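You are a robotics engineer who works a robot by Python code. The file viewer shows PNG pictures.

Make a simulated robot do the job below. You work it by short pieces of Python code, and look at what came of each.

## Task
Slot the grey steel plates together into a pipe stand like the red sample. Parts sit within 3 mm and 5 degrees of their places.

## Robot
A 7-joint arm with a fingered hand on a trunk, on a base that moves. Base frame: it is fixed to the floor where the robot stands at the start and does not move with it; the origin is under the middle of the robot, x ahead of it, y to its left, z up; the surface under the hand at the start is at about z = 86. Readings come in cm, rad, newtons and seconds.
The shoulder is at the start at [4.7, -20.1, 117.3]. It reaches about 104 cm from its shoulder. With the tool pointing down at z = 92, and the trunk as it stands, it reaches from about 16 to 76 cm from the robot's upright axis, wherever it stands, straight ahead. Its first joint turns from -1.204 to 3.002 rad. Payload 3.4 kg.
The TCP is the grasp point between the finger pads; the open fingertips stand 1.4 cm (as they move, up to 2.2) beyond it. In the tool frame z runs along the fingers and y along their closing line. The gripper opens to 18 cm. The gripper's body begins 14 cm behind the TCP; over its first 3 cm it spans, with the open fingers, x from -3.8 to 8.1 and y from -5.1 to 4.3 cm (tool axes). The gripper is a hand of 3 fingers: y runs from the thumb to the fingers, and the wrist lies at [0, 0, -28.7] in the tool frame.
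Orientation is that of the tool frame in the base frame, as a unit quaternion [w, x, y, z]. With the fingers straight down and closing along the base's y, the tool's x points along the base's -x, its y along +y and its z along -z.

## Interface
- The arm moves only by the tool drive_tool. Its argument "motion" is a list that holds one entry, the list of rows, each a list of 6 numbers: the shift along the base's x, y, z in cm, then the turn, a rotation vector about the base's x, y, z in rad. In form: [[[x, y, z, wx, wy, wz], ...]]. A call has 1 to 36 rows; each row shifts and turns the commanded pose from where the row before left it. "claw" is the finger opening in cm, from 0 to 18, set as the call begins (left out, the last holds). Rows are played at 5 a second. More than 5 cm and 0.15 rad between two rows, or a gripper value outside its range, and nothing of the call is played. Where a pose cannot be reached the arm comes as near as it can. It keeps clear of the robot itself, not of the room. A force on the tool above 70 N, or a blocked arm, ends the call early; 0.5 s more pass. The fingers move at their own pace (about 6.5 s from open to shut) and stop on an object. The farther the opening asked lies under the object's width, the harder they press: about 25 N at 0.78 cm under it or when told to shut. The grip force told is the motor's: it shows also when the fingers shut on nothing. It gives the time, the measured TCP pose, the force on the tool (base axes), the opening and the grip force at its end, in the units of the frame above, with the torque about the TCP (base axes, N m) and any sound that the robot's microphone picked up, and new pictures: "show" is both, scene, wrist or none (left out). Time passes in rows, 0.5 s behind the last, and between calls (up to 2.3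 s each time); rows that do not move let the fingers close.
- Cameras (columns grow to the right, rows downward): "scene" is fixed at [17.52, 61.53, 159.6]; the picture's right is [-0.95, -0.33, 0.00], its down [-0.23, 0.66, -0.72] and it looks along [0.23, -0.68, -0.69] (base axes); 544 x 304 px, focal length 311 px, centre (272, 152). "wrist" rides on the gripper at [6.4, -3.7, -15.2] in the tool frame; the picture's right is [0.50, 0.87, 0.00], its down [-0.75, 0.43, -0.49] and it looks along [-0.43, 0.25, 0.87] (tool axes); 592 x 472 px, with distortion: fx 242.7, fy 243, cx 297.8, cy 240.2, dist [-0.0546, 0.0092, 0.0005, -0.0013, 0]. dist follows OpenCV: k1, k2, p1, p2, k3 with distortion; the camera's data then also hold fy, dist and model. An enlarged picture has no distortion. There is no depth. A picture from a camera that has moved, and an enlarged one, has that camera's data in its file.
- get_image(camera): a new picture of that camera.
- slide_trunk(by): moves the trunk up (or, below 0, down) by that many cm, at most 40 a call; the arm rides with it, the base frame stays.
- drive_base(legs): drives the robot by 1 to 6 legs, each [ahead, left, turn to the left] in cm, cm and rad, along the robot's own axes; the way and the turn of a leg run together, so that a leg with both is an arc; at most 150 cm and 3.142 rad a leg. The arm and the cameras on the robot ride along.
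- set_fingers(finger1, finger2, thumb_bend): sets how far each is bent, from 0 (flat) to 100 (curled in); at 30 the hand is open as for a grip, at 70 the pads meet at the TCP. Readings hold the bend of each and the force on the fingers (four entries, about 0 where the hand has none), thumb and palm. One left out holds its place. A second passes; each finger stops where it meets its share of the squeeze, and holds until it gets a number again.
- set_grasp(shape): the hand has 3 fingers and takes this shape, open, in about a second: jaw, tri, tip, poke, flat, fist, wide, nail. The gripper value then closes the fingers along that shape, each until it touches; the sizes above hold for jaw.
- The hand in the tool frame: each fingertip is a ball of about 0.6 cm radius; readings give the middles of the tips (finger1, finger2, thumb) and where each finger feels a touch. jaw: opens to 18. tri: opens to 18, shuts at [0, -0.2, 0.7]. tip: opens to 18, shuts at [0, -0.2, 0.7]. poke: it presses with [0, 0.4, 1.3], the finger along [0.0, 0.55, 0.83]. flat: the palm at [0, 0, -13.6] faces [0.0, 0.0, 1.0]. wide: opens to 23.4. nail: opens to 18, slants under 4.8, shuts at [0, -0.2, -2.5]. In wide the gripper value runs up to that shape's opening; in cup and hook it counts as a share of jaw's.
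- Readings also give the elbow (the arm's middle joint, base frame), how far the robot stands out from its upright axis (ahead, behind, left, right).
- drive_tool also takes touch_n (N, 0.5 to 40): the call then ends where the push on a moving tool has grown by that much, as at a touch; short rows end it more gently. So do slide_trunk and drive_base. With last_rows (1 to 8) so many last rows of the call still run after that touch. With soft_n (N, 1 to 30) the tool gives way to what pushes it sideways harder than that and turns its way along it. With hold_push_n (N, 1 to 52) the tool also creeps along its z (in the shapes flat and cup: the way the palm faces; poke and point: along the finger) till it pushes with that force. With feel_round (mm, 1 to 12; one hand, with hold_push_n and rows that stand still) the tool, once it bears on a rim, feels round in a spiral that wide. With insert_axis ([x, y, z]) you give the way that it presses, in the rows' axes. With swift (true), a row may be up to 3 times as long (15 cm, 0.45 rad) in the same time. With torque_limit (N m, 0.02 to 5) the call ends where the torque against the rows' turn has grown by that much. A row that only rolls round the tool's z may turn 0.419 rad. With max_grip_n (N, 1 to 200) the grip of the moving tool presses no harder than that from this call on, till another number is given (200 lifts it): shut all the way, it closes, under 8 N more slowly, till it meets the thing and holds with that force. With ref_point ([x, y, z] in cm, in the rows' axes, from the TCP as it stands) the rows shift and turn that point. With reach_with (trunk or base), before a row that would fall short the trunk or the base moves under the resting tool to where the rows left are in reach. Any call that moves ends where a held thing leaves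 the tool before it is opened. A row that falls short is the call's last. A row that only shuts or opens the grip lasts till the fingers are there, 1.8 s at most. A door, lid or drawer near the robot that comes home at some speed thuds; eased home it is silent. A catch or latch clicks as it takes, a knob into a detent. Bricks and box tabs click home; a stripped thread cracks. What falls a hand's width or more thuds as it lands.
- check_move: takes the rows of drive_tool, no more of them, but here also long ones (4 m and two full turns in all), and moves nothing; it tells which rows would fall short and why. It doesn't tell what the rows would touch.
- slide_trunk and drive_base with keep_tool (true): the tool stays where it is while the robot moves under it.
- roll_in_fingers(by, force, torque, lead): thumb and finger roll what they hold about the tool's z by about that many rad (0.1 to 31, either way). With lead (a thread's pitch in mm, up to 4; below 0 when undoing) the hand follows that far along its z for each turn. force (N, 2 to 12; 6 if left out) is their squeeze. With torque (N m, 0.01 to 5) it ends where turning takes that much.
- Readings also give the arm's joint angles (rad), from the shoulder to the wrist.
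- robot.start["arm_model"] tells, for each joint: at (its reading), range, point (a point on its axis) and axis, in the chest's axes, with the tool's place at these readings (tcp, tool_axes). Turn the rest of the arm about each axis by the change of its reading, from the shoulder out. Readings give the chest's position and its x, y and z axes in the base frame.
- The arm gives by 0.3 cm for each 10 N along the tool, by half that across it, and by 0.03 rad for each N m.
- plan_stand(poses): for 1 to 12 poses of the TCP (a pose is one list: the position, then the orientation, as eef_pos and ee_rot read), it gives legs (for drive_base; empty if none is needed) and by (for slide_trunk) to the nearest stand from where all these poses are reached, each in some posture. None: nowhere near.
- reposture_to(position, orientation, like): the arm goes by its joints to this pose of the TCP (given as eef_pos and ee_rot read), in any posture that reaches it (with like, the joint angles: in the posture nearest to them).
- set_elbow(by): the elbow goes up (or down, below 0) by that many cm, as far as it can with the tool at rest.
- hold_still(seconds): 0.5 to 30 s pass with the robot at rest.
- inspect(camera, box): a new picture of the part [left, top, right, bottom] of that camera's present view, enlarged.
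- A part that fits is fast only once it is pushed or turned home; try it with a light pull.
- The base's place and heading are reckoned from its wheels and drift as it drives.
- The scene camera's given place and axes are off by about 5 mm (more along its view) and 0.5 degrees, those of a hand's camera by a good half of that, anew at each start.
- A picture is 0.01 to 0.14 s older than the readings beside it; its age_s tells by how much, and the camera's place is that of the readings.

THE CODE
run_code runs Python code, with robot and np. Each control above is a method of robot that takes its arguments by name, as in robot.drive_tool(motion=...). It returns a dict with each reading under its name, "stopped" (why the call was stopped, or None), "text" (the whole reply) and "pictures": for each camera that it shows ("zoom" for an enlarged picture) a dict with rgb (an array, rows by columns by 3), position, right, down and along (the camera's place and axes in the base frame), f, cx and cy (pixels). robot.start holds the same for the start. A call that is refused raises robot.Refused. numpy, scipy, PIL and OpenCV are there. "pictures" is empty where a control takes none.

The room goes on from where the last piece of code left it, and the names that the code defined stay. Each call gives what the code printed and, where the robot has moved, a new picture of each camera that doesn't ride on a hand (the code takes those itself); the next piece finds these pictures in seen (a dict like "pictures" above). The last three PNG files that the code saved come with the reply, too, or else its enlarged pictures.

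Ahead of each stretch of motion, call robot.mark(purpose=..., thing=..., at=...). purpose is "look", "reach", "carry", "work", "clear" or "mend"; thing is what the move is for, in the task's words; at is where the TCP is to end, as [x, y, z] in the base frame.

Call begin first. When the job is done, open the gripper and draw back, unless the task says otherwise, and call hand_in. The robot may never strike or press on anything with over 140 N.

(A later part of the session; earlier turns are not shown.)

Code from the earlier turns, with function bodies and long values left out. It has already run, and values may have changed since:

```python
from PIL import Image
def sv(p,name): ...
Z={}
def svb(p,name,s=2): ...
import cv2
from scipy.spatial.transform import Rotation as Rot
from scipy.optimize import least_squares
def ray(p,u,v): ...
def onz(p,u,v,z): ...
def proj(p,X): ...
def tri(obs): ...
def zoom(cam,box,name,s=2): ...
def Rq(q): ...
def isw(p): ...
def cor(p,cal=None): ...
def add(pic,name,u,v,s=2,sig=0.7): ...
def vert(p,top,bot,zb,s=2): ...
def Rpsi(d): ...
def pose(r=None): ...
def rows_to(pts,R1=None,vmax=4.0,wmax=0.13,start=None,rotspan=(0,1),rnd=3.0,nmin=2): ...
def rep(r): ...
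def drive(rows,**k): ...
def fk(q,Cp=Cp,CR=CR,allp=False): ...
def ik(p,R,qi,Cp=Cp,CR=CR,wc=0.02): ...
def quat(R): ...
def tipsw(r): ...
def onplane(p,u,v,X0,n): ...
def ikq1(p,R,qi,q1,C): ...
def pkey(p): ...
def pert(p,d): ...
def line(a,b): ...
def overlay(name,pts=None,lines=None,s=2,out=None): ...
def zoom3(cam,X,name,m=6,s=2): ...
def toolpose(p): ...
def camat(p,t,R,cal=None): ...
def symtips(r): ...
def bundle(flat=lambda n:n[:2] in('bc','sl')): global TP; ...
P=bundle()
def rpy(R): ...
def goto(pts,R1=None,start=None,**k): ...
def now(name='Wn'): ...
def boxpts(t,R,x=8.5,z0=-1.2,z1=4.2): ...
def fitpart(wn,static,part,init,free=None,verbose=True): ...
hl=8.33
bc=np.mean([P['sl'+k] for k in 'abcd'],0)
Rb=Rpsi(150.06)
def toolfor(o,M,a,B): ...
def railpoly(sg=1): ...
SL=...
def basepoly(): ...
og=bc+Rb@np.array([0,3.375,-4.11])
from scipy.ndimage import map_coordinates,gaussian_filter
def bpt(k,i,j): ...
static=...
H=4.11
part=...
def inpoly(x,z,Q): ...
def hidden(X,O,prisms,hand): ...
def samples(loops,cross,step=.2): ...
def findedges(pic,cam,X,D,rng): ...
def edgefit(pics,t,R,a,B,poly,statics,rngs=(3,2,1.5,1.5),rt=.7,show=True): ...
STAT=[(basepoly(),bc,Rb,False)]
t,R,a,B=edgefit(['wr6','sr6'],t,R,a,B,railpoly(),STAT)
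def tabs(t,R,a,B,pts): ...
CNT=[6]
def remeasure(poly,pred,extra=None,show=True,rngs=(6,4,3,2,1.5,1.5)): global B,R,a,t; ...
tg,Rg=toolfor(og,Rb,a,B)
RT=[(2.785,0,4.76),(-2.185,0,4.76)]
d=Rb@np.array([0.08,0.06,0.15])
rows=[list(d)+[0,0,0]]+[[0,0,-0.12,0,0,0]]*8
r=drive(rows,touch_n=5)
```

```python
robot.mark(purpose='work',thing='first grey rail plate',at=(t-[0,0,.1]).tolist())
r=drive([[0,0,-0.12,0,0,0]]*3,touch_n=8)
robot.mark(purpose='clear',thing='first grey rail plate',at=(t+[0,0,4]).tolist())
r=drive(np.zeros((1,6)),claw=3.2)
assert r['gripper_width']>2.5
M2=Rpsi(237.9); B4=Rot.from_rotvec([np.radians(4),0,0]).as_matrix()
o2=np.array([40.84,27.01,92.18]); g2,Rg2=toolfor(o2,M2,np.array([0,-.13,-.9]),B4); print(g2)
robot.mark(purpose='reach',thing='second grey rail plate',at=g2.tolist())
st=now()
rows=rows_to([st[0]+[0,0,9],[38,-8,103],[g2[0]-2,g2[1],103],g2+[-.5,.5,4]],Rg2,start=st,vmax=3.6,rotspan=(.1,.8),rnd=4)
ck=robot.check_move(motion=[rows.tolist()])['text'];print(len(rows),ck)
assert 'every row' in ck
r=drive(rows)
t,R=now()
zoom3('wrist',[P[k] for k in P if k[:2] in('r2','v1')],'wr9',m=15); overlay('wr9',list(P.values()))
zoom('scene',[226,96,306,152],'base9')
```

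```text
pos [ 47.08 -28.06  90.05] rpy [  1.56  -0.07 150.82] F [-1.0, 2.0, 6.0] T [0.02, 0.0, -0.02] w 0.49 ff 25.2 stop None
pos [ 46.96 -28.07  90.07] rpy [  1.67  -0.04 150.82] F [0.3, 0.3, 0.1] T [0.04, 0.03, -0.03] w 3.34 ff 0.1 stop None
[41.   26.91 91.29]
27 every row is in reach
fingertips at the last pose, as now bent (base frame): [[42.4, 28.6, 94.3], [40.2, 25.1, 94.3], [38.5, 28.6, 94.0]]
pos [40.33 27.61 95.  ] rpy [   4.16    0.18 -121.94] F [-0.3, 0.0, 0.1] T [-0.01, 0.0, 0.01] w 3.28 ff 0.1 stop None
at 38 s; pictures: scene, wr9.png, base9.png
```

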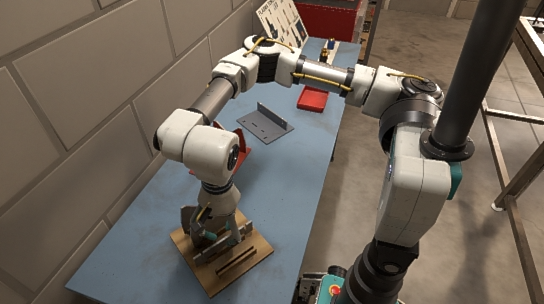

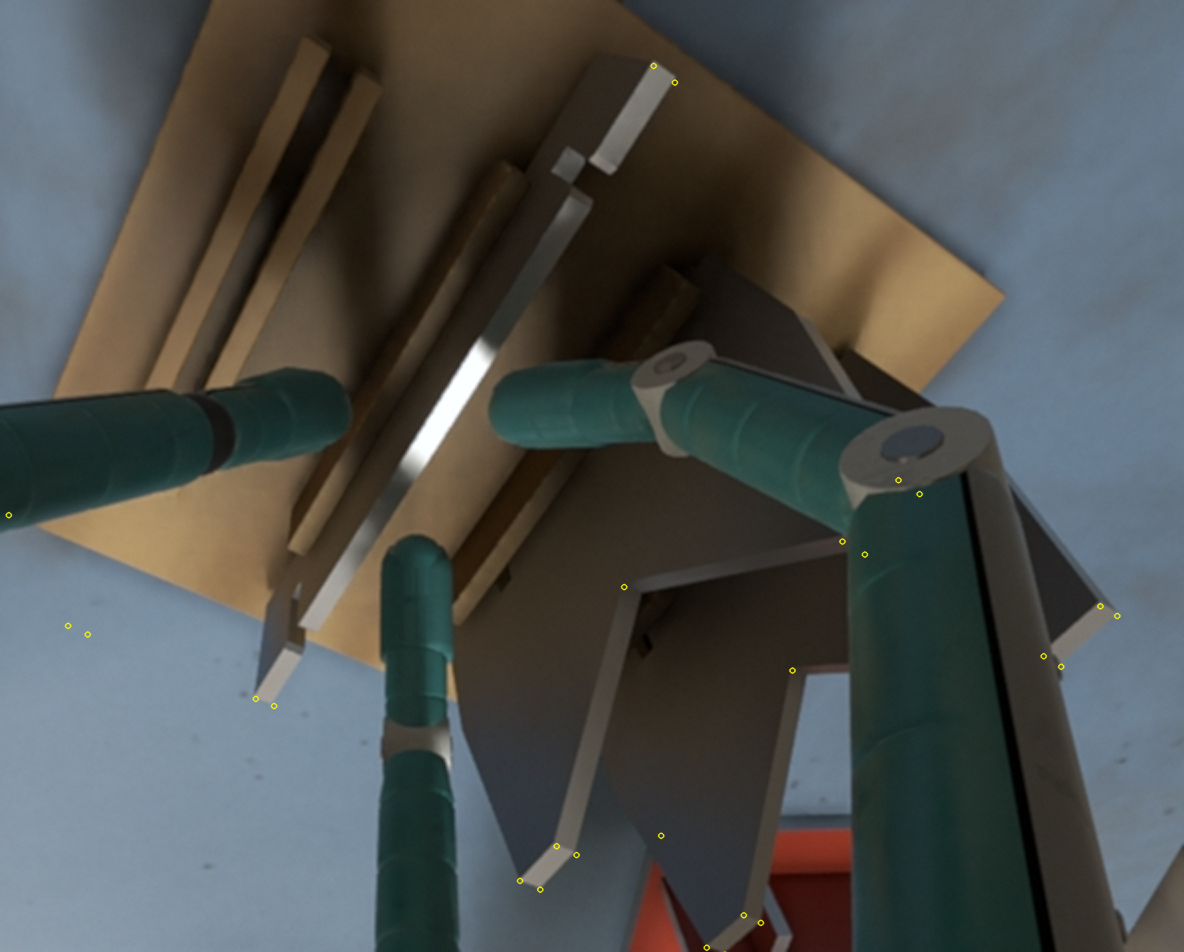

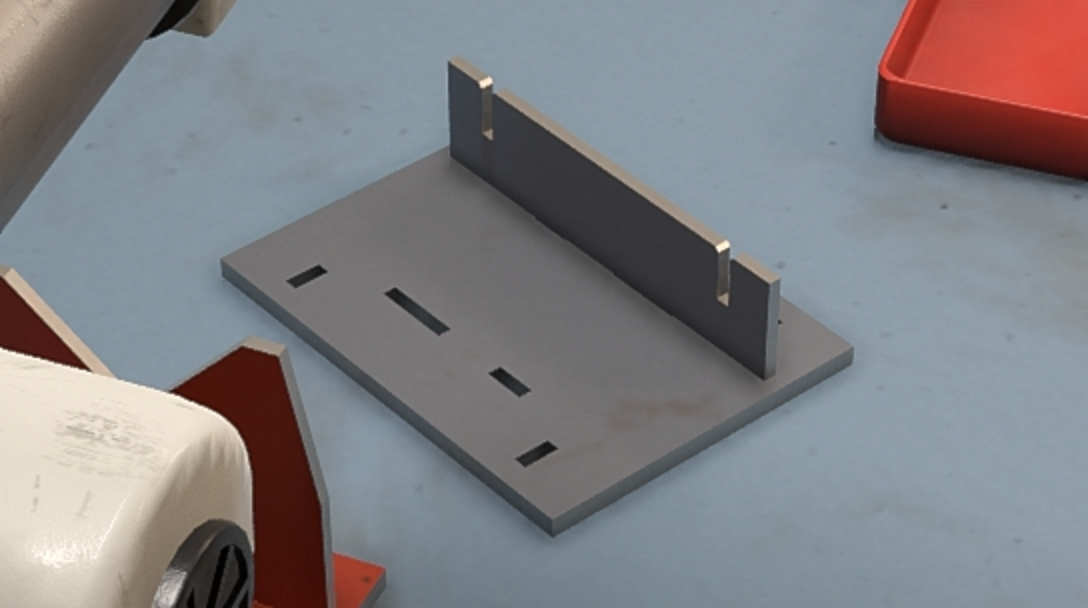

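```python
def pnp(pn,obs):
    t0,Ra=toolpose(Z[pn])
    un=lambda x:(t0+x[:3],Rot.from_rotvec(x[3:]).as_matrix()@Ra)
    s=least_squares(lambda x:np.r_[x[:3]/.2,x[3:]/.003,(proj(camat(Z[pn],*un(x)),np.array([P[o[0]] for o in obs]))*2-np.array([o[1:] for o in obs])).ravel()/1.5],np.zeros(6))
    print('pnp',s.x[:3],np.degrees(s.x[3:]),np.abs(s.fun).max()); return un(s.x)
t,R=pnp('wr9',[('r2Ln',655,60),('r2Lf',677,76),('r2Rn',254,696),('r2Rf',271,704),('v1_7',519,879),('v1_6',539,888),('v1n',623,584)])
goto([g2+[0,0,2.3],g2],Rg2,start=(t,R),vmax=1.0,rnd=.5)
r=drive(np.zeros((2,6)),claw=0); print(r['fingertips'])
assert 0.3<r['gripper_width']<0.7 and np.linalg.norm(r['contact_force'])<6
robot.mark(purpose='carry',thing='second grey rail plate',at=[50.4,-21.7,90.1])
r=drive([[0,0,d,0,0,0] for d in (0.3,0.6,0.9,1.1,1.2,1.2,1.0,0.5)])
t,R=now(); print(t,rpy(R))
zoom3('wrist',boxpts(t,R),'wr10',m=12)
zoom3('scene',boxpts(t,R),'sr10',m=3);CNT[0]=10
```

```text
pnp [ 0.02 -0.11 -0.04] [-0.03  0.    0.13] 0.7744685514067938
pos [40.72 27.17 91.56] rpy [   4.11    0.1  -122.46] F [-0.1, -0.1, -0.3] T [0.0, 0.0, 0.0] w 3.28 ff 0.1 stop None
pos [40.78 27.14 91.35] rpy [   4.11    0.1  -122.46] F [0.7, -0.5, -0.7] T [-0.04, 0.01, 0.0] w 0.69 ff 25.0 stop None
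[[0.4, 0.36, 0.63], [-0.33, 0.45, 0.67], [0.06, -0.83, 0.54]]
pos [40.84 26.97 98.05] rpy [   4.11    0.1  -122.46] F [0.0, -0.6, -3.0] T [0.01, 0.0, 0.03] w 0.69 ff 25.1 stop None
[40.93 27.07 97.99] [   4.04   -0.06 -122.49]
at 44 s; pictures: scene, wr10.png, sr10.png
```

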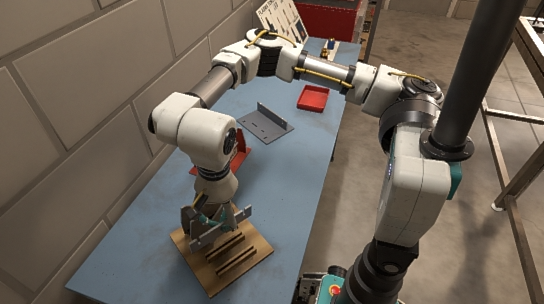

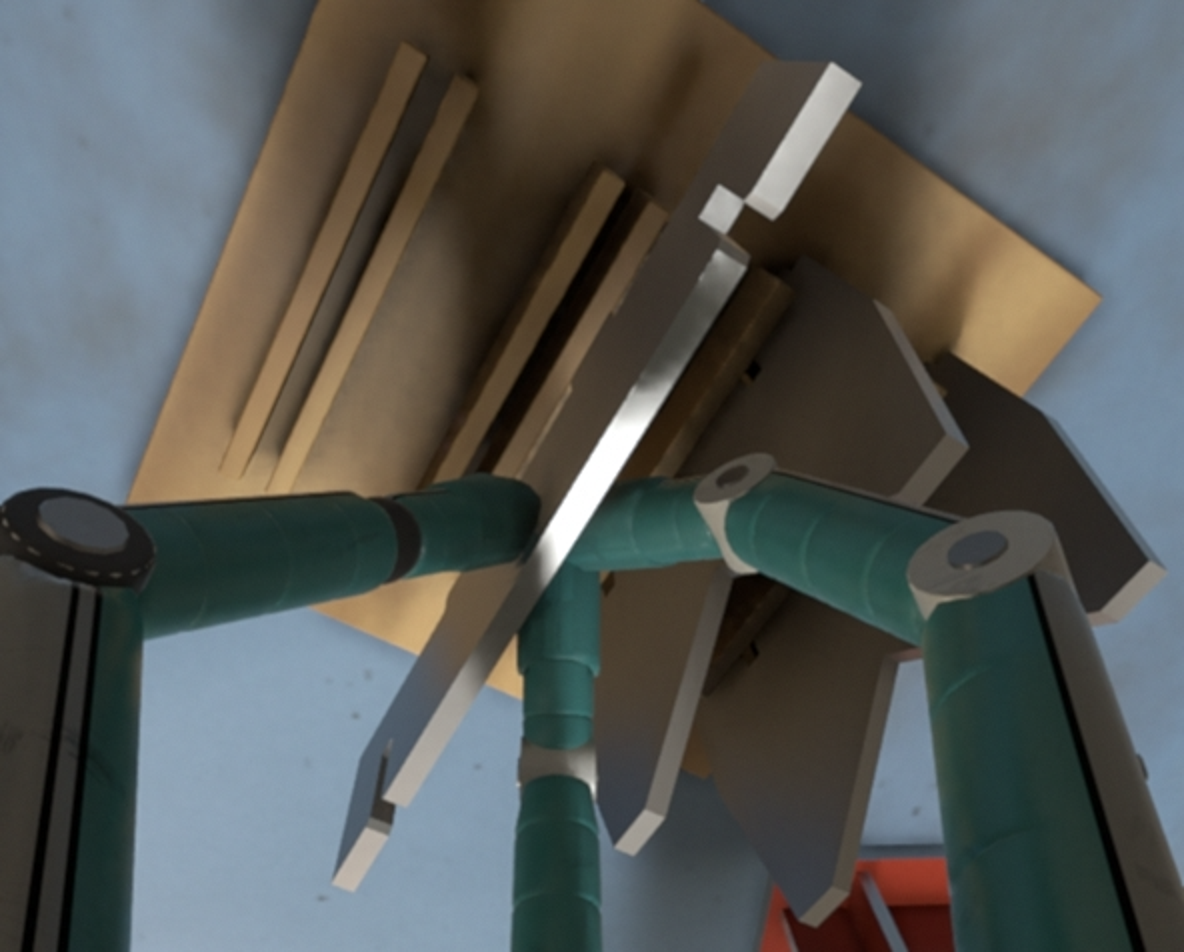

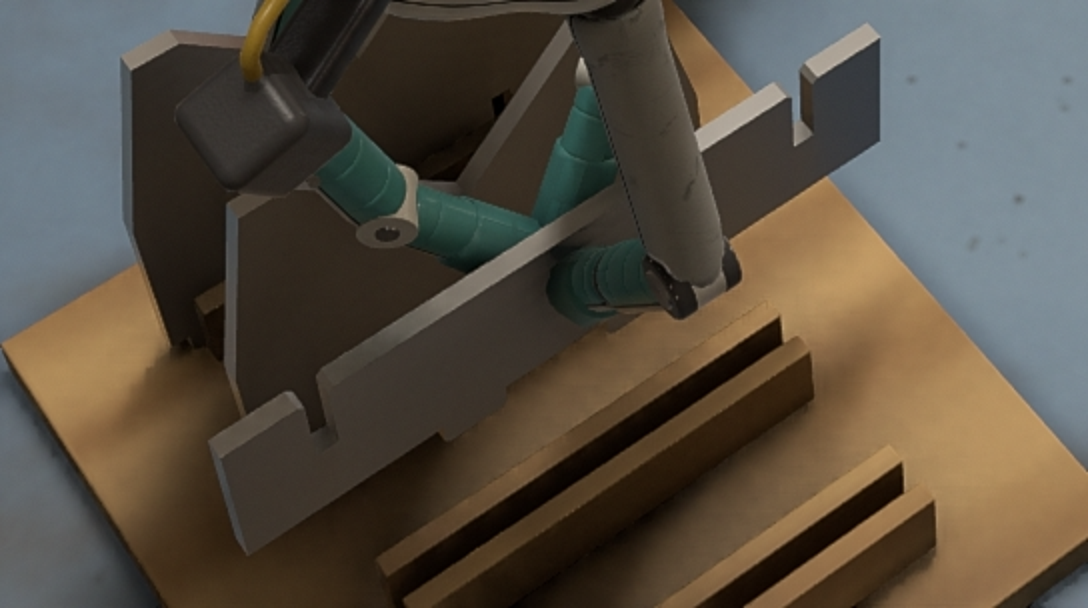

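```python
part=[('wr10',(hl,-.25,0),832,61),('wr10',(hl,.25,0),862,83),('wr10',(-hl,-.25,0),332,882),('wr10',(-hl,.25,0),354,892),('wr10',(hl,-.25,H),771,60),('wr10',(-hl,-.25,H),361,757),
('sr10',(hl,.25,0),208,439),('sr10',(hl,-.25,0),221,458),('sr10',(hl,-.25,H),248,556),('sr10',(-hl,.25,0),866,22),('sr10',(-hl,-.25,0),880,38),('sr10',(-hl,-.25,H),880,140)]
static=[('wr10',P['v1_7'],614,847),('wr10',P['v1_6'],633,856),('wr10',P['v1_0'],968,447),('wr10',P['v1_1'],947,434),('wr10',P['v2_0'],1166,571),('wr10',P['v2_7'],799,919)]
t,R,a,B=fitpart('wr10',static,part,[0,-.2,-.9])
Mg=Rpsi(150.06-180); og=bc+Rb@np.array([0,-3.375,-4.11]); tg,Rg=toolfor(og,Mg,a,B); print(tg,rpy(Rg))
def longturn(t,R,pts,Rg,turn,n=36):
    base=rows_to(pts,R,start=(t,R),vmax=9,nmin=n,rnd=3)
    w=np.r_[.15,.4,.7,np.ones(n-6),.75,.45,.15]; w=np.r_[0,np.cumsum(w)]/w.sum()
    Rz=lambda x:Rot.from_rotvec([0,0,x]).as_matrix()
    res=Rot.from_matrix((Rz(turn)@R).T@Rg).as_rotvec()
    Rs=[Rz(turn*x)@R@Rot.from_rotvec(res*x).as_matrix() for x in w]
    base[:,3:]=[Rot.from_matrix(Rs[i+1]@Rs[i].T).as_rotvec() for i in range(n)]
    return base
rows=longturn(t,R,[[39.3,27.8,104.5],[36,10,104.5],[41,-15,104],tg+[0,0,8]],Rg,np.radians(rpy(Rg)[2]-(rpy(R)[2]+360)))
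print(np.linalg.norm(rows[:,3:],axis=1).max()); print(np.c_[t+np.cumsum(rows[:,:3],0),np.degrees(np.cumsum(rows[:,5]))])
print(robot.check_move(motion=[rows.tolist()])['text'])
```

```text
rms 0.76 max 3.2 tool [40.92 26.98 98.04] [   4.05   -0.   -122.37] d [-0.02 -0.09  0.06] [ 0.05 -0.04  0.11]
 in hand [-0.06 -0.15 -0.88] [ 1.16  0.99 -1.06] world [40.71 27.04 98.91] [   2.89    0.92 -121.26] free []
[ 50.57 -21.42  90.15] [  1.17  -0.98 -31.01]
0.14384196886616196
[[  40.89   27.     98.16   -1.24]
 [  40.79   27.04   98.53   -4.53]
 [  40.64   27.12   99.13  -10.3 ]
 [  40.43   27.23   99.98  -18.54]
 [  40.16   27.36  101.06  -26.78]
 [  39.8    27.4   102.39  -35.02]
 [  39.31   26.51  103.61  -43.27]
 [  38.82   24.82  104.24  -51.51]
 [  38.37   22.76  104.48  -59.75]
 [  37.95   20.54  104.5   -67.99]
 [  37.54   18.32  104.5   -76.23]
 [  37.13   16.1   104.5   -84.47]
 [  36.72   13.88  104.5   -92.71]
 [  36.4    11.65  104.5  -100.95]
 [  36.43    9.39  104.47 -109.19]
 [  36.66    7.15  104.44 -117.43]
 [  37.02    4.92  104.4  -125.68]
 [  37.46    2.71  104.35 -133.92]
 [  37.9     0.49  104.31 -142.16]
 [  38.34   -1.72  104.27 -150.4 ]
 [  38.79   -3.93  104.22 -158.64]
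 [  39.23   -6.15  104.18 -166.88]
 [  39.67   -8.36  104.13 -175.12]
 [  40.11  -10.57  104.09 -183.36]
 [  40.62  -12.77  104.   -191.6 ]
 [  41.69  -14.67  103.48 -199.84]
 [  43.13  -16.2   102.67 -208.09]
 [  44.63  -17.42  101.78 -216.33]
 [  46.02  -18.37  100.93 -224.57]
 [  47.23  -19.18  100.19 -232.81]
 [  48.25  -19.86   99.57 -241.05]
 [  49.08  -20.43   99.06 -249.29]
 [  49.73  -20.86   98.66 -257.53]
 [  50.2   -21.17   98.38 -263.71]
 [  50.48  -21.36   98.21 -267.42]
 [  50.57  -21.42   98.15 -268.66]]
every row is in reach
fingertips at the last pose, as now bent (base frame): [[50.4, -20.9, 97.6], [51.0, -21.3, 97.7], [50.1, -22.1, 97.6]]
at 44 s; pictures: scene
```

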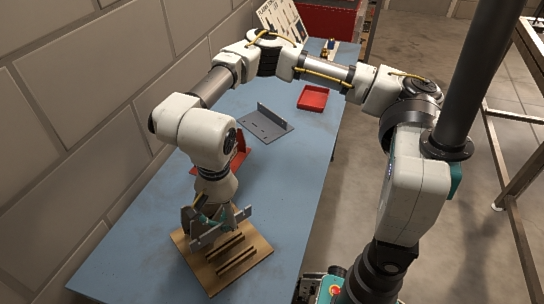

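```python
robot.mark(purpose='carry',thing='second grey rail plate',at=tg.tolist())
r=drive(rows); print(r['joint angles'])
OFF=np.array([0.03,0.35,-0.03])
tn,Rn=now()
assert np.linalg.norm(tn-tg-[0,0,8])<1 and r['contact_force'][2]<-1
goto([tg+[0,0,1.6]],Rg,start=(tn+OFF,Rn),vmax=1.8)
tn,Rn=now()
STAT=[(basepoly(),bc,Rb,False),(railpoly(),bc+Rb@np.array([0,3.375,-4.11]),Rb,True)]
remeasure(railpoly(),(tn+OFF,Rn),rngs=(9,7,6,4,3,2,1.5,1.5))
print(tabs(t,R,a,B,RT))
```

```text
pos [ 50.48 -21.4   98.17] rpy [  1.02  -0.67 -31.11] F [0.0, -0.3, -2.9] T [0.02, 0.02, -0.01] w 0.69 ff 24.6 stop None
[2.061, 1.173, -1.819, 1.735, -1.41, 1.642, 2.658]
pos [ 50.47 -21.98  91.64] rpy [  1.36  -1.05 -31.12] F [-0.4, 0.5, -2.5] T [0.0, 0.01, 0.03] w 0.69 ff 25.3 stop None
[('wr11', 0, 223, 0.37), ('wr11', 1, 191, 0.24), ('sr11', 0, 249, 0.37), ('sr11', 1, 146, 0.24)]
 tool [ 50.49 -21.74  91.59] [  1.42  -1.25 -31.08] d [-0.1   0.23 -0.05] [-0.11 -0.14 -0.02] | in hand [-0.09 -0.14 -0.92] [ 2.07  1.16 -2.43]
 part in base frame [0.114, -3.061, -5.589] [ -0.68  -0.11 -28.64]
[[-2.66, -2.942, -0.824], [2.309, -3.055, -0.834]]
at 53 s; pictures: scene, wr11.png, sr11.png
```

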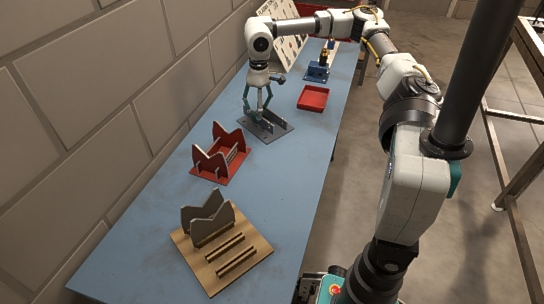

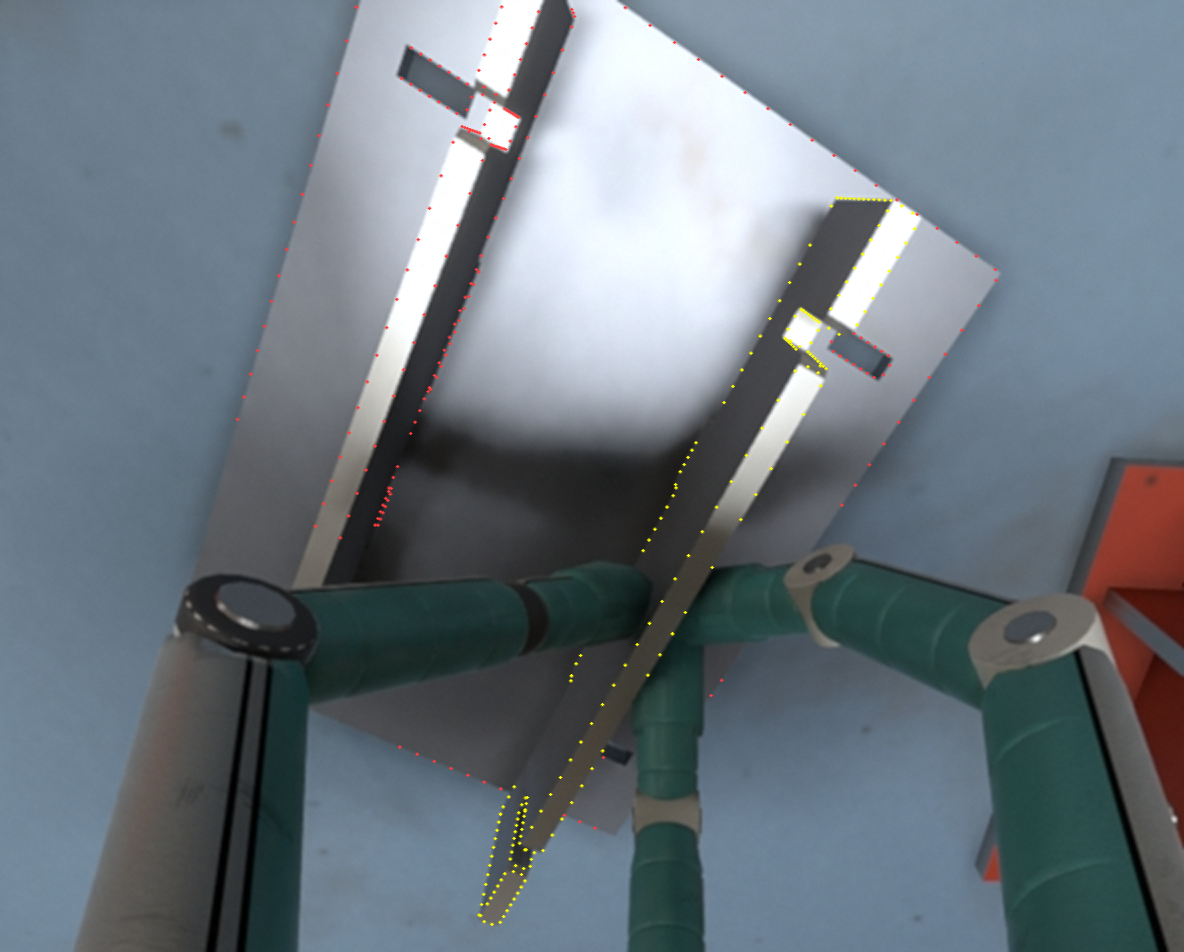

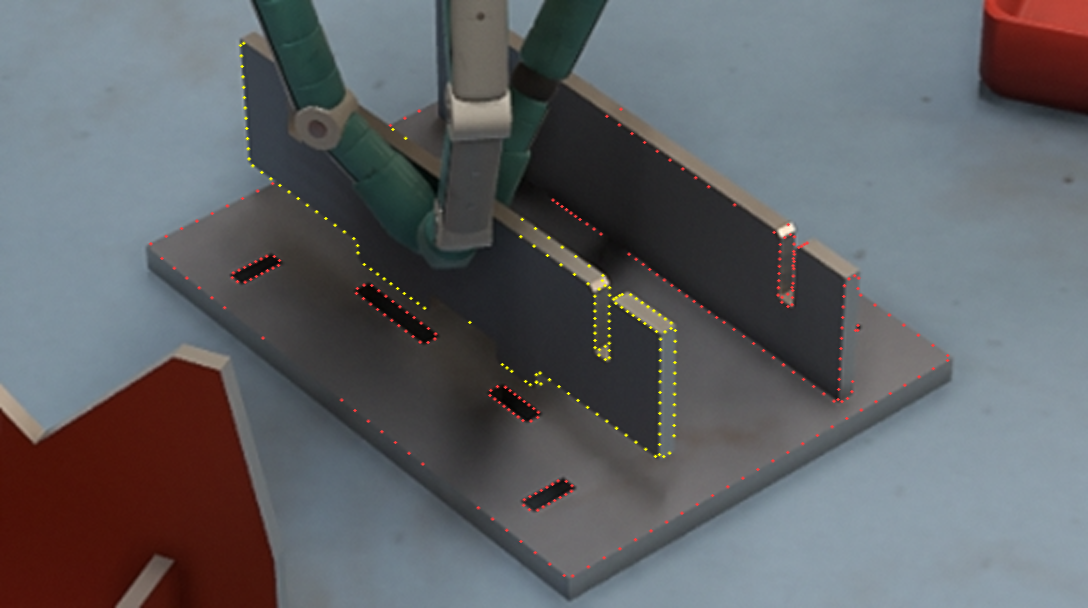

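```python
_hidden=hidden
OCC=[]
def hidden(X,O,prisms,hand): return _hidden(X,O,list(prisms)+OCC,hand)
def placed(pos,M,Hh,lean):
    Ml=M@Rot.from_rotvec([np.radians(lean),0,0]).as_matrix(); return bc+Rb@np.array(pos)-Ml[:,2]*Hh,Ml
OCC[:]=[(railpoly(),*placed([0,3.375,0],Rb,4.11,l)) for l in(-4,1)]
STAT=[(basepoly(),bc,Rb,False)]
t,R,a,B=edgefit(['wr11','sr11'],t,R,a,B,railpoly(),STAT,show=False);print(tabs(t,R,a,B,RT))
tg,Rg=toolfor(og,Mg,a,B)
goto([tg+[0,0,0.95]],Rg,start=(t,R),vmax=.4,nmin=3)
remeasure(railpoly(),(tg+[0,0,.95],Rg))
print(tabs(t,R,a,B,RT))
```

```text
[('wr11', 0, 107, 0.13), ('wr11', 1, 190, 0.14), ('sr11', 0, 165, 0.25), ('sr11', 1, 145, 0.25)]
 tool [ 50.49 -21.8   91.61] [  1.68  -0.95 -31.07] d [-0.1   0.17 -0.02] [ 0.26 -0.02  0.  ] | in hand [-0.08 -0.13 -0.86] [ 2.11  0.86 -2.38]
 part in base frame [0.145, -3.022, -5.556] [ -0.46  -0.12 -28.69]
[[-2.628, -2.923, -0.791], [2.34, -3.032, -0.801]]
pos [ 50.49 -21.66  91.3 ] rpy [  1.45  -0.9  -32.06] F [-0.8, 0.6, -2.8] T [0.05, 0.0, -0.02] w 0.69 ff 25.1 stop None
[('wr12', 0, 112, 0.27), ('wr12', 1, 185, 0.24), ('sr12', 0, 136, 0.13), ('sr12', 1, 148, 0.24)]
 tool [ 50.49 -21.35  91.21] [  1.75  -0.75 -32.17] d [-0.06  0.09 -0.06] [ 0.41  0.03 -0.01] | in hand [-0.07 -0.12 -0.83] [ 2.15  0.77 -2.33]
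 part in base frame [-0.095, -3.409, -5.126] [ -0.42  -0.01 -29.83]
[[-2.879, -3.369, -0.366], [2.091, -3.379, -0.367]]
at 54 s; pictures: scene, wr12.png, sr12.png
```

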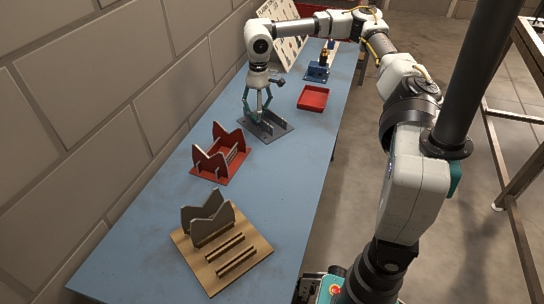

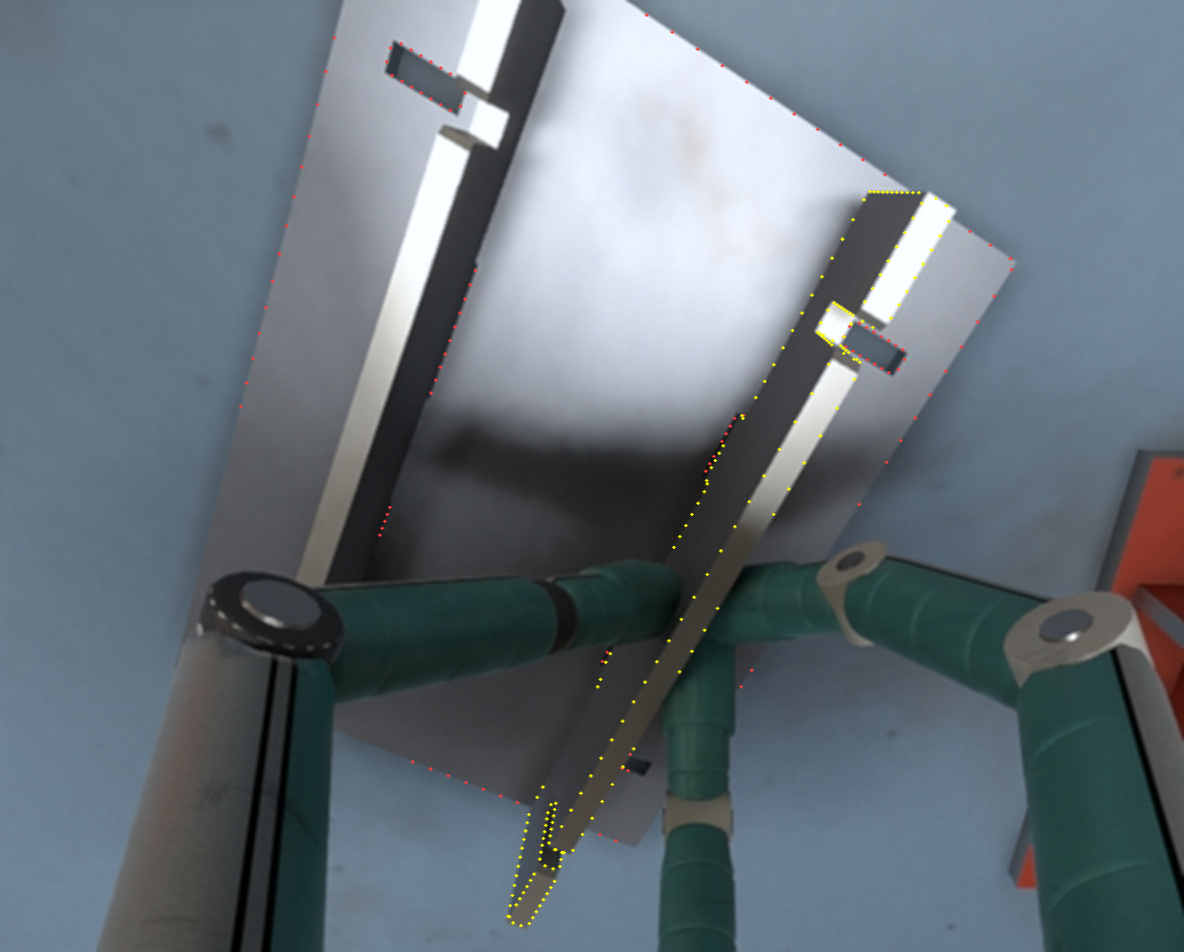

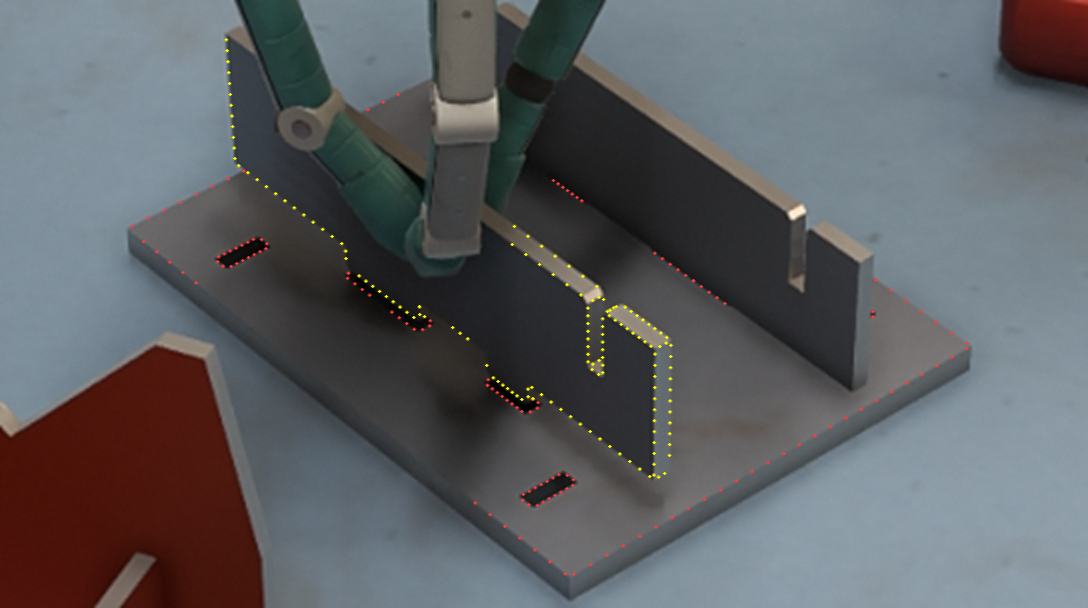

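```python
d=Rb@np.array([0.08,0.0,0.18]); z0=toolpose(Z['wr12'])[0][2]
rows=[list(d)+[0,0,0]]+[[0,0,-0.12,0,0,0]]*9
r=drive(rows,touch_n=6)
tn,Rn=now()
remeasure(railpoly(),(t+Rb@np.array([.08,.0,0])+[0,0,tn[2]-z0],R))
print(tabs(t,R,a,B,RT))
```

```text
pos [ 50.52 -21.66  90.69] rpy [  1.45  -0.9  -32.06] F [0.7, -0.6, -2.5] T [0.01, 0.01, 0.0] w 0.7 ff 25.6 stop stopped in row 8: the force on the tool changed by as much as was asked; the commanded pose now lies on the row's line, as far along as the tool got
[('wr13', 0, 112, 0.19), ('wr13', 1, 193, 0.23), ('sr13', 0, 116, 0.13), ('sr13', 1, 105, 0.24)]
 tool [ 50.53 -21.33  90.67] [  1.64  -0.91 -32.19] d [-0.17  0.22 -0.09] [ 0.1  -0.15 -0.01] | in hand [-0.07 -0.11 -0.86] [ 2.49  0.32 -2.27]
 part in base frame [-0.076, -3.464, -4.616] [ -0.88  -0.61 -29.92]
[[-2.81, -3.39, 0.173], [2.16, -3.392, 0.12]]
at 56 s; pictures: scene, wr13.png, sr13.png
```

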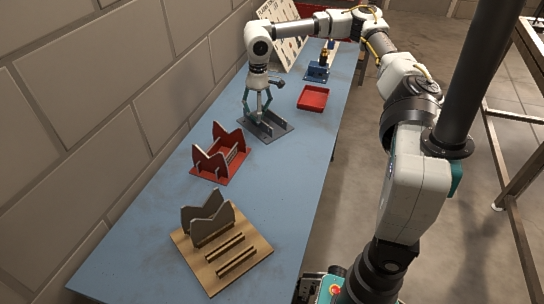

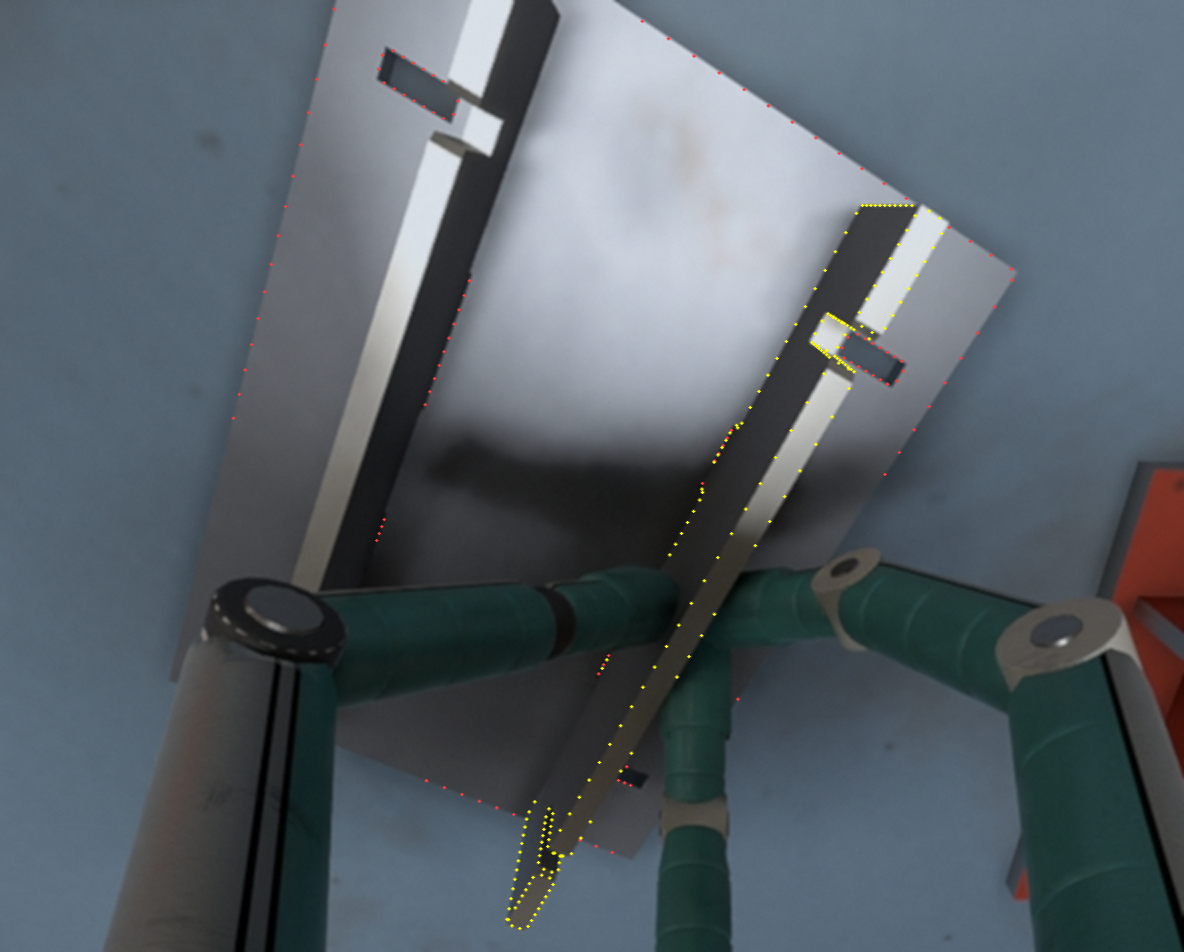

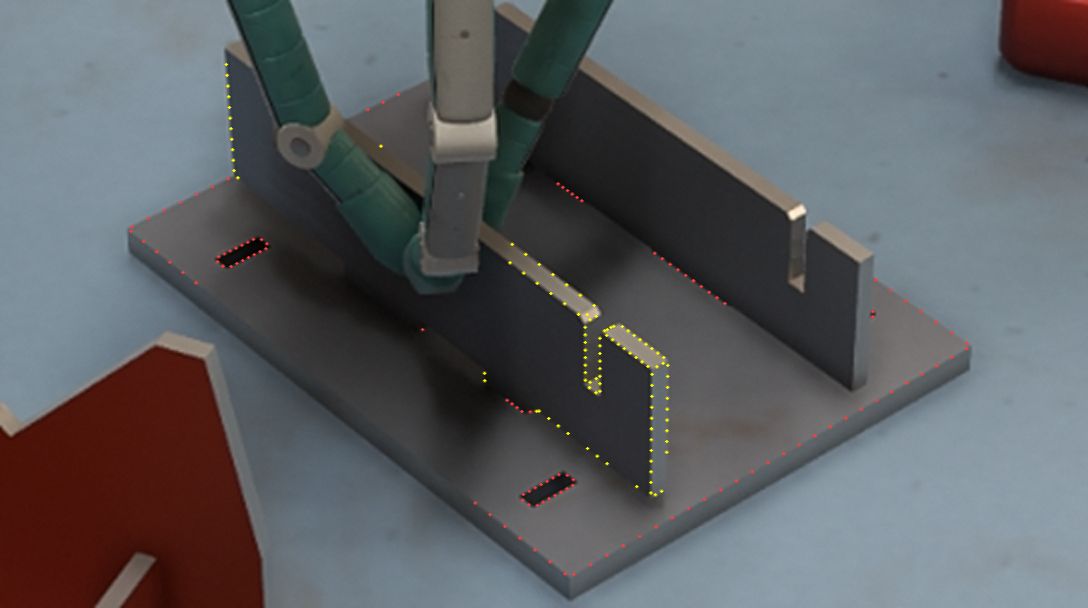

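```python
robot.mark(purpose='work',thing='second grey rail plate',at=(t-[0,0,.5]).tolist())
z0=tn[2]
d=Rb@np.array([0.008,0.008,0.13])
r=drive([list(d)+[0,0,0]]*6,touch_n=9)
tn,Rn=now()
remeasure(railpoly(),(t+[0,0,tn[2]-z0],R))
print(tabs(t,R,a,B,RT))
```

```text
pos [ 50.55 -21.72  90.11] rpy [  1.48  -1.01 -32.06] F [0.9, -1.7, 2.8] T [-0.01, -0.01, 0.0] w 0.71 ff 24.7 stop None
[('wr14', 0, 108, 0.25), ('wr14', 1, 174, 0.13), ('sr14', 0, 114, 0.13), ('sr14', 1, 112, 0.24)]
 tool [ 50.52 -21.38  90.16] [  1.71  -0.98 -32.24] d [-0.04  0.14  0.05] [ 0.14 -0.02 -0.03] | in hand [-0.11 -0.11 -0.89] [ 2.47  1.05 -2.31]
 part in base frame [-0.022, -3.413, -4.133] [ -0.77   0.06 -29.91]
[[-2.811, -3.347, 0.623], [2.159, -3.35, 0.628]]
at 57 s; pictures: scene, wr14.png, sr14.png
```

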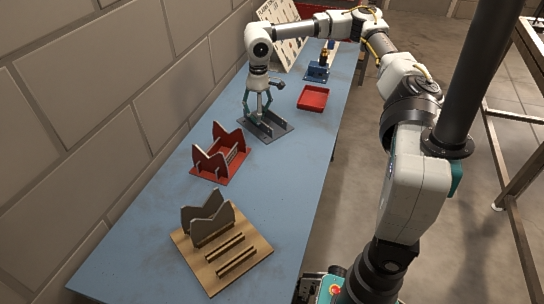

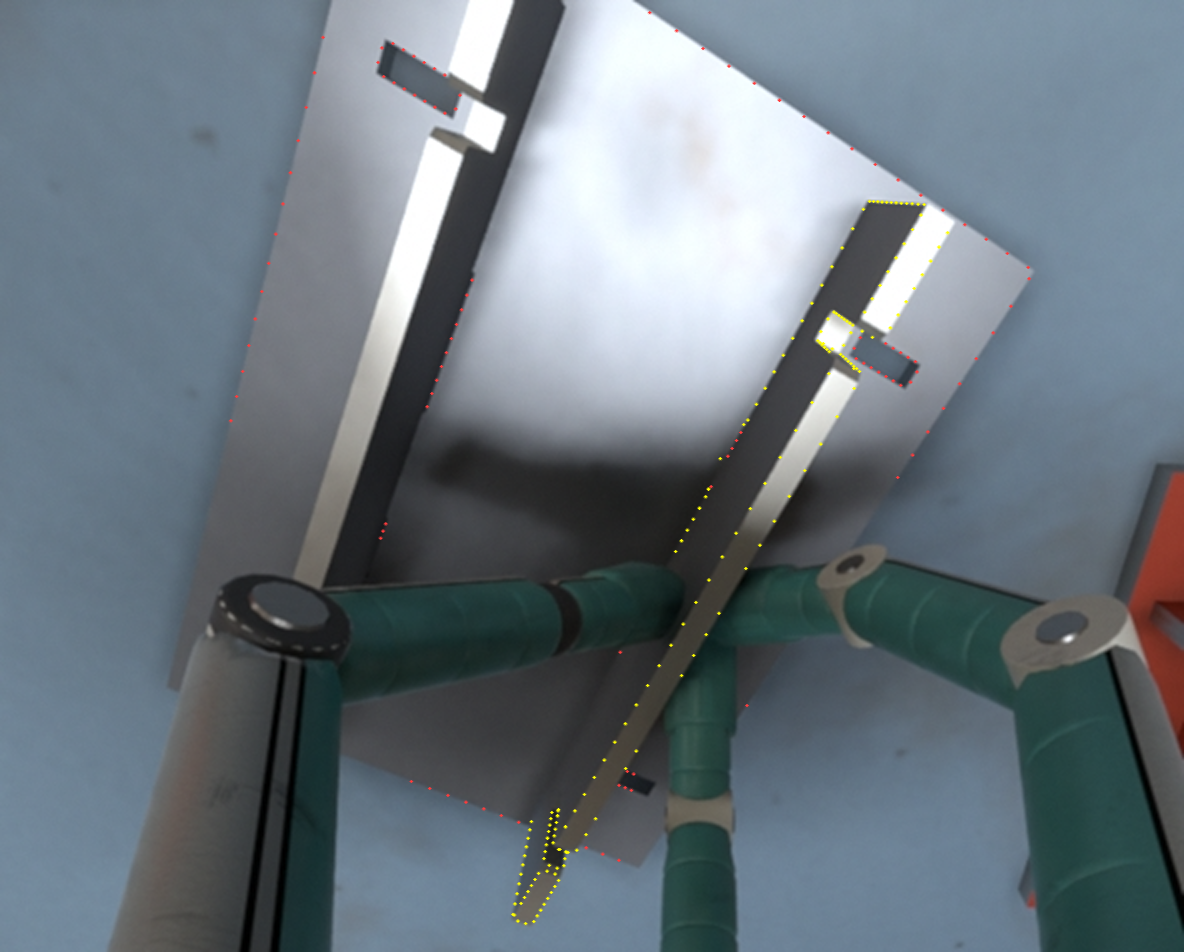

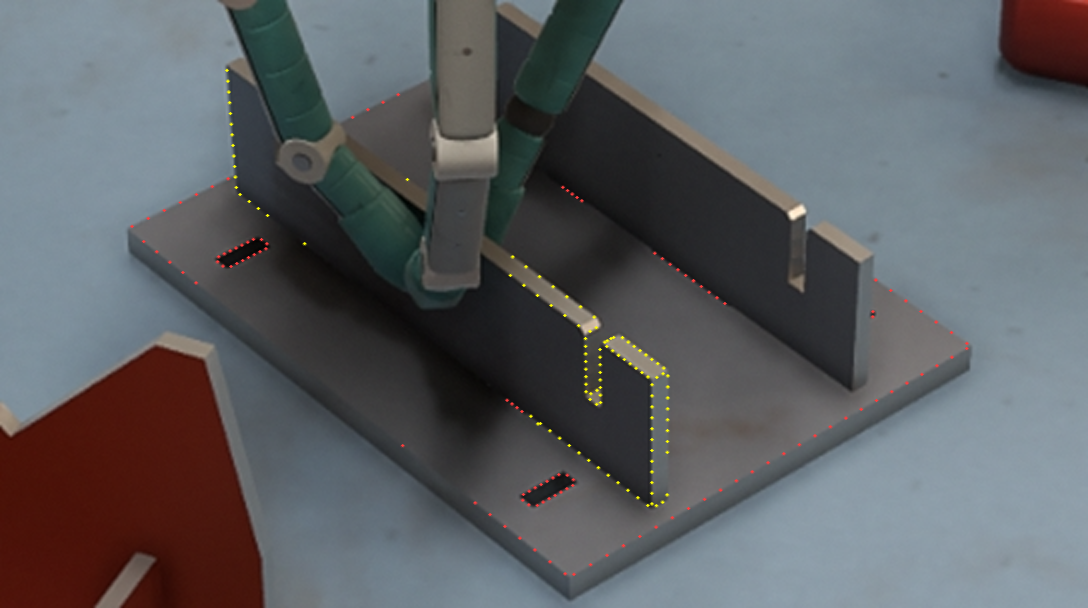

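```python
Mv=Rpsi(237.9); ov1=np.array([45.03,24.38,98.43]); ov2=np.array([49.23,21.74,98.43])
for u,v in [(319,347),(364,320),(523,327),(638,157),(678,135),(728,238),(739,340),(316,491),(346,591),(426,492),(440,484),(641,357),(655,349)]:
    print(Mv.T@(onplane(cor(Z['vs']),u/2,v/2,ov1-.25*Mv[:,1],Mv[:,1])-ov1))
robot.mark(purpose='clear',thing='second grey rail plate',at=(t+[0,0,2.5]).tolist())
r=drive(np.zeros((1,6)),claw=3.2)
assert r['gripper_width']>2.5
B2=Rot.from_rotvec([np.radians(2),0,0]).as_matrix(); av=np.array([0,-.03,-4.55])
g3,Rg3=toolfor(ov1,Mv,av,B2); print(g3)
robot.mark(purpose='reach',thing='first grey V plate',at=g3.tolist())
tn,Rn=now()
def longturn2(t,R,pts,Rg,turn,n=36):
    base=rows_to(pts,R,start=(t,R),vmax=9,nmin=n,rnd=3)
    w=np.r_[0,0.05,.3,.7,np.ones(n-6),.75,.3]; w=np.r_[0,np.cumsum(w)]/w.sum()
    Rz=lambda x:Rot.from_rotvec([0,0,x]).as_matrix()
    res=Rot.from_matrix((Rz(turn)@R).T@Rg).as_rotvec()
    Rs=[Rz(turn*x)@R@Rot.from_rotvec(res*x).as_matrix() for x in w]
    base[:,3:]=[Rot.from_matrix(Rs[i+1]@Rs[i].T).as_rotvec() for i in range(n)]
    return base
rows=longturn2(tn+[0,0,1.2],Rn,[tn+[0,0,13],[g3[0]-.3,g3[1]-2,104.5],g3+[0,0,6.8]],Rg3,np.radians(rpy(Rg3)[2]+360-rpy(Rn)[2]))
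rows[:4,2]+=[.3,.4,.3,.2]
print(np.linalg.norm(rows[:,3:],axis=1).max()); print(np.c_[tn+np.cumsum(rows[:,:3],0),np.degrees(np.cumsum(rows[:,5]))][[0,1,2,3,4,8,10,12,14,16,26,28,30,32,34,35]])
ck=robot.check_move(motion=[rows.tolist()])['text'];print(ck)
assert 'every row' in ck
r=drive(rows)
t,R=now()
zoom3('wrist',[P[k] for k in P if k[:2] in('v2','v1')]+[P['r2Ln'],P['r2Rn']],'wr15',m=15); overlay('wr15',list(P.values()))
zoom('scene',[226,96,306,152],'base15');CNT[0]=15
```

```text
[ 5.17 -0.25 -0.03]
[ 3.95 -0.25 -0.04]
[ 0.01 -0.25  3.93]
[-3.96 -0.25 -0.03]
[-5.17 -0.25  0.04]
[-6.25 -0.25  5.49]
[-6.2  -0.25 10.36]
[ 6.27 -0.25  5.38]
[ 6.32 -0.25 10.32]
[ 3.57 -0.25  8.25]
[ 3.16 -0.25  8.29]
[-3.13 -0.25  8.3 ]
[-3.58 -0.25  8.34]
pos [ 50.51 -21.76  90.16] rpy [  1.45  -0.9  -32.06] F [0.1, 0.1, -0.3] T [0.01, 0.02, 0.01] w 3.37 ff 0.1 stop None
[45.19 24.28 93.88]
0.1468637080578222
[[ 50.52 -21.6   90.61   0.  ]
 [ 50.52 -21.6   91.37   0.42]
 [ 50.52 -21.6   92.27   2.95]
 [ 50.52 -21.6   93.31   8.84]
 [ 50.52 -21.6   94.39  17.25]
 [ 50.5  -21.43 101.09  50.91]
 [ 50.04 -17.88 103.16  67.74]
 [ 49.5  -13.6  103.43  84.57]
 [ 48.95  -9.32 103.55 101.4 ]
 [ 48.4   -5.03 103.68 118.23]
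 [ 45.64  16.4  104.32 202.37]
 [ 45.16  20.21 104.38 219.2 ]
 [ 45.    22.79 103.28 236.03]
 [ 45.11  23.78 101.64 252.86]
 [ 45.18  24.22 100.79 267.58]
 [ 45.19  24.28 100.68 270.11]]
every row is in reach
fingertips at the last pose, as now bent (base frame): [[47.1, 25.4, 99.7], [45.0, 21.9, 99.8], [43.2, 25.4, 99.6]]
pos [ 45.13  24.23 100.38] rpy [   2.31   -0.09 -122.2 ] F [-0.6, 0.4, -0.4] T [-0.02, -0.04, 0.02] w 3.3 ff 0.0 stop None
at 67 s; pictures: scene, wr15.png, base15.png
```

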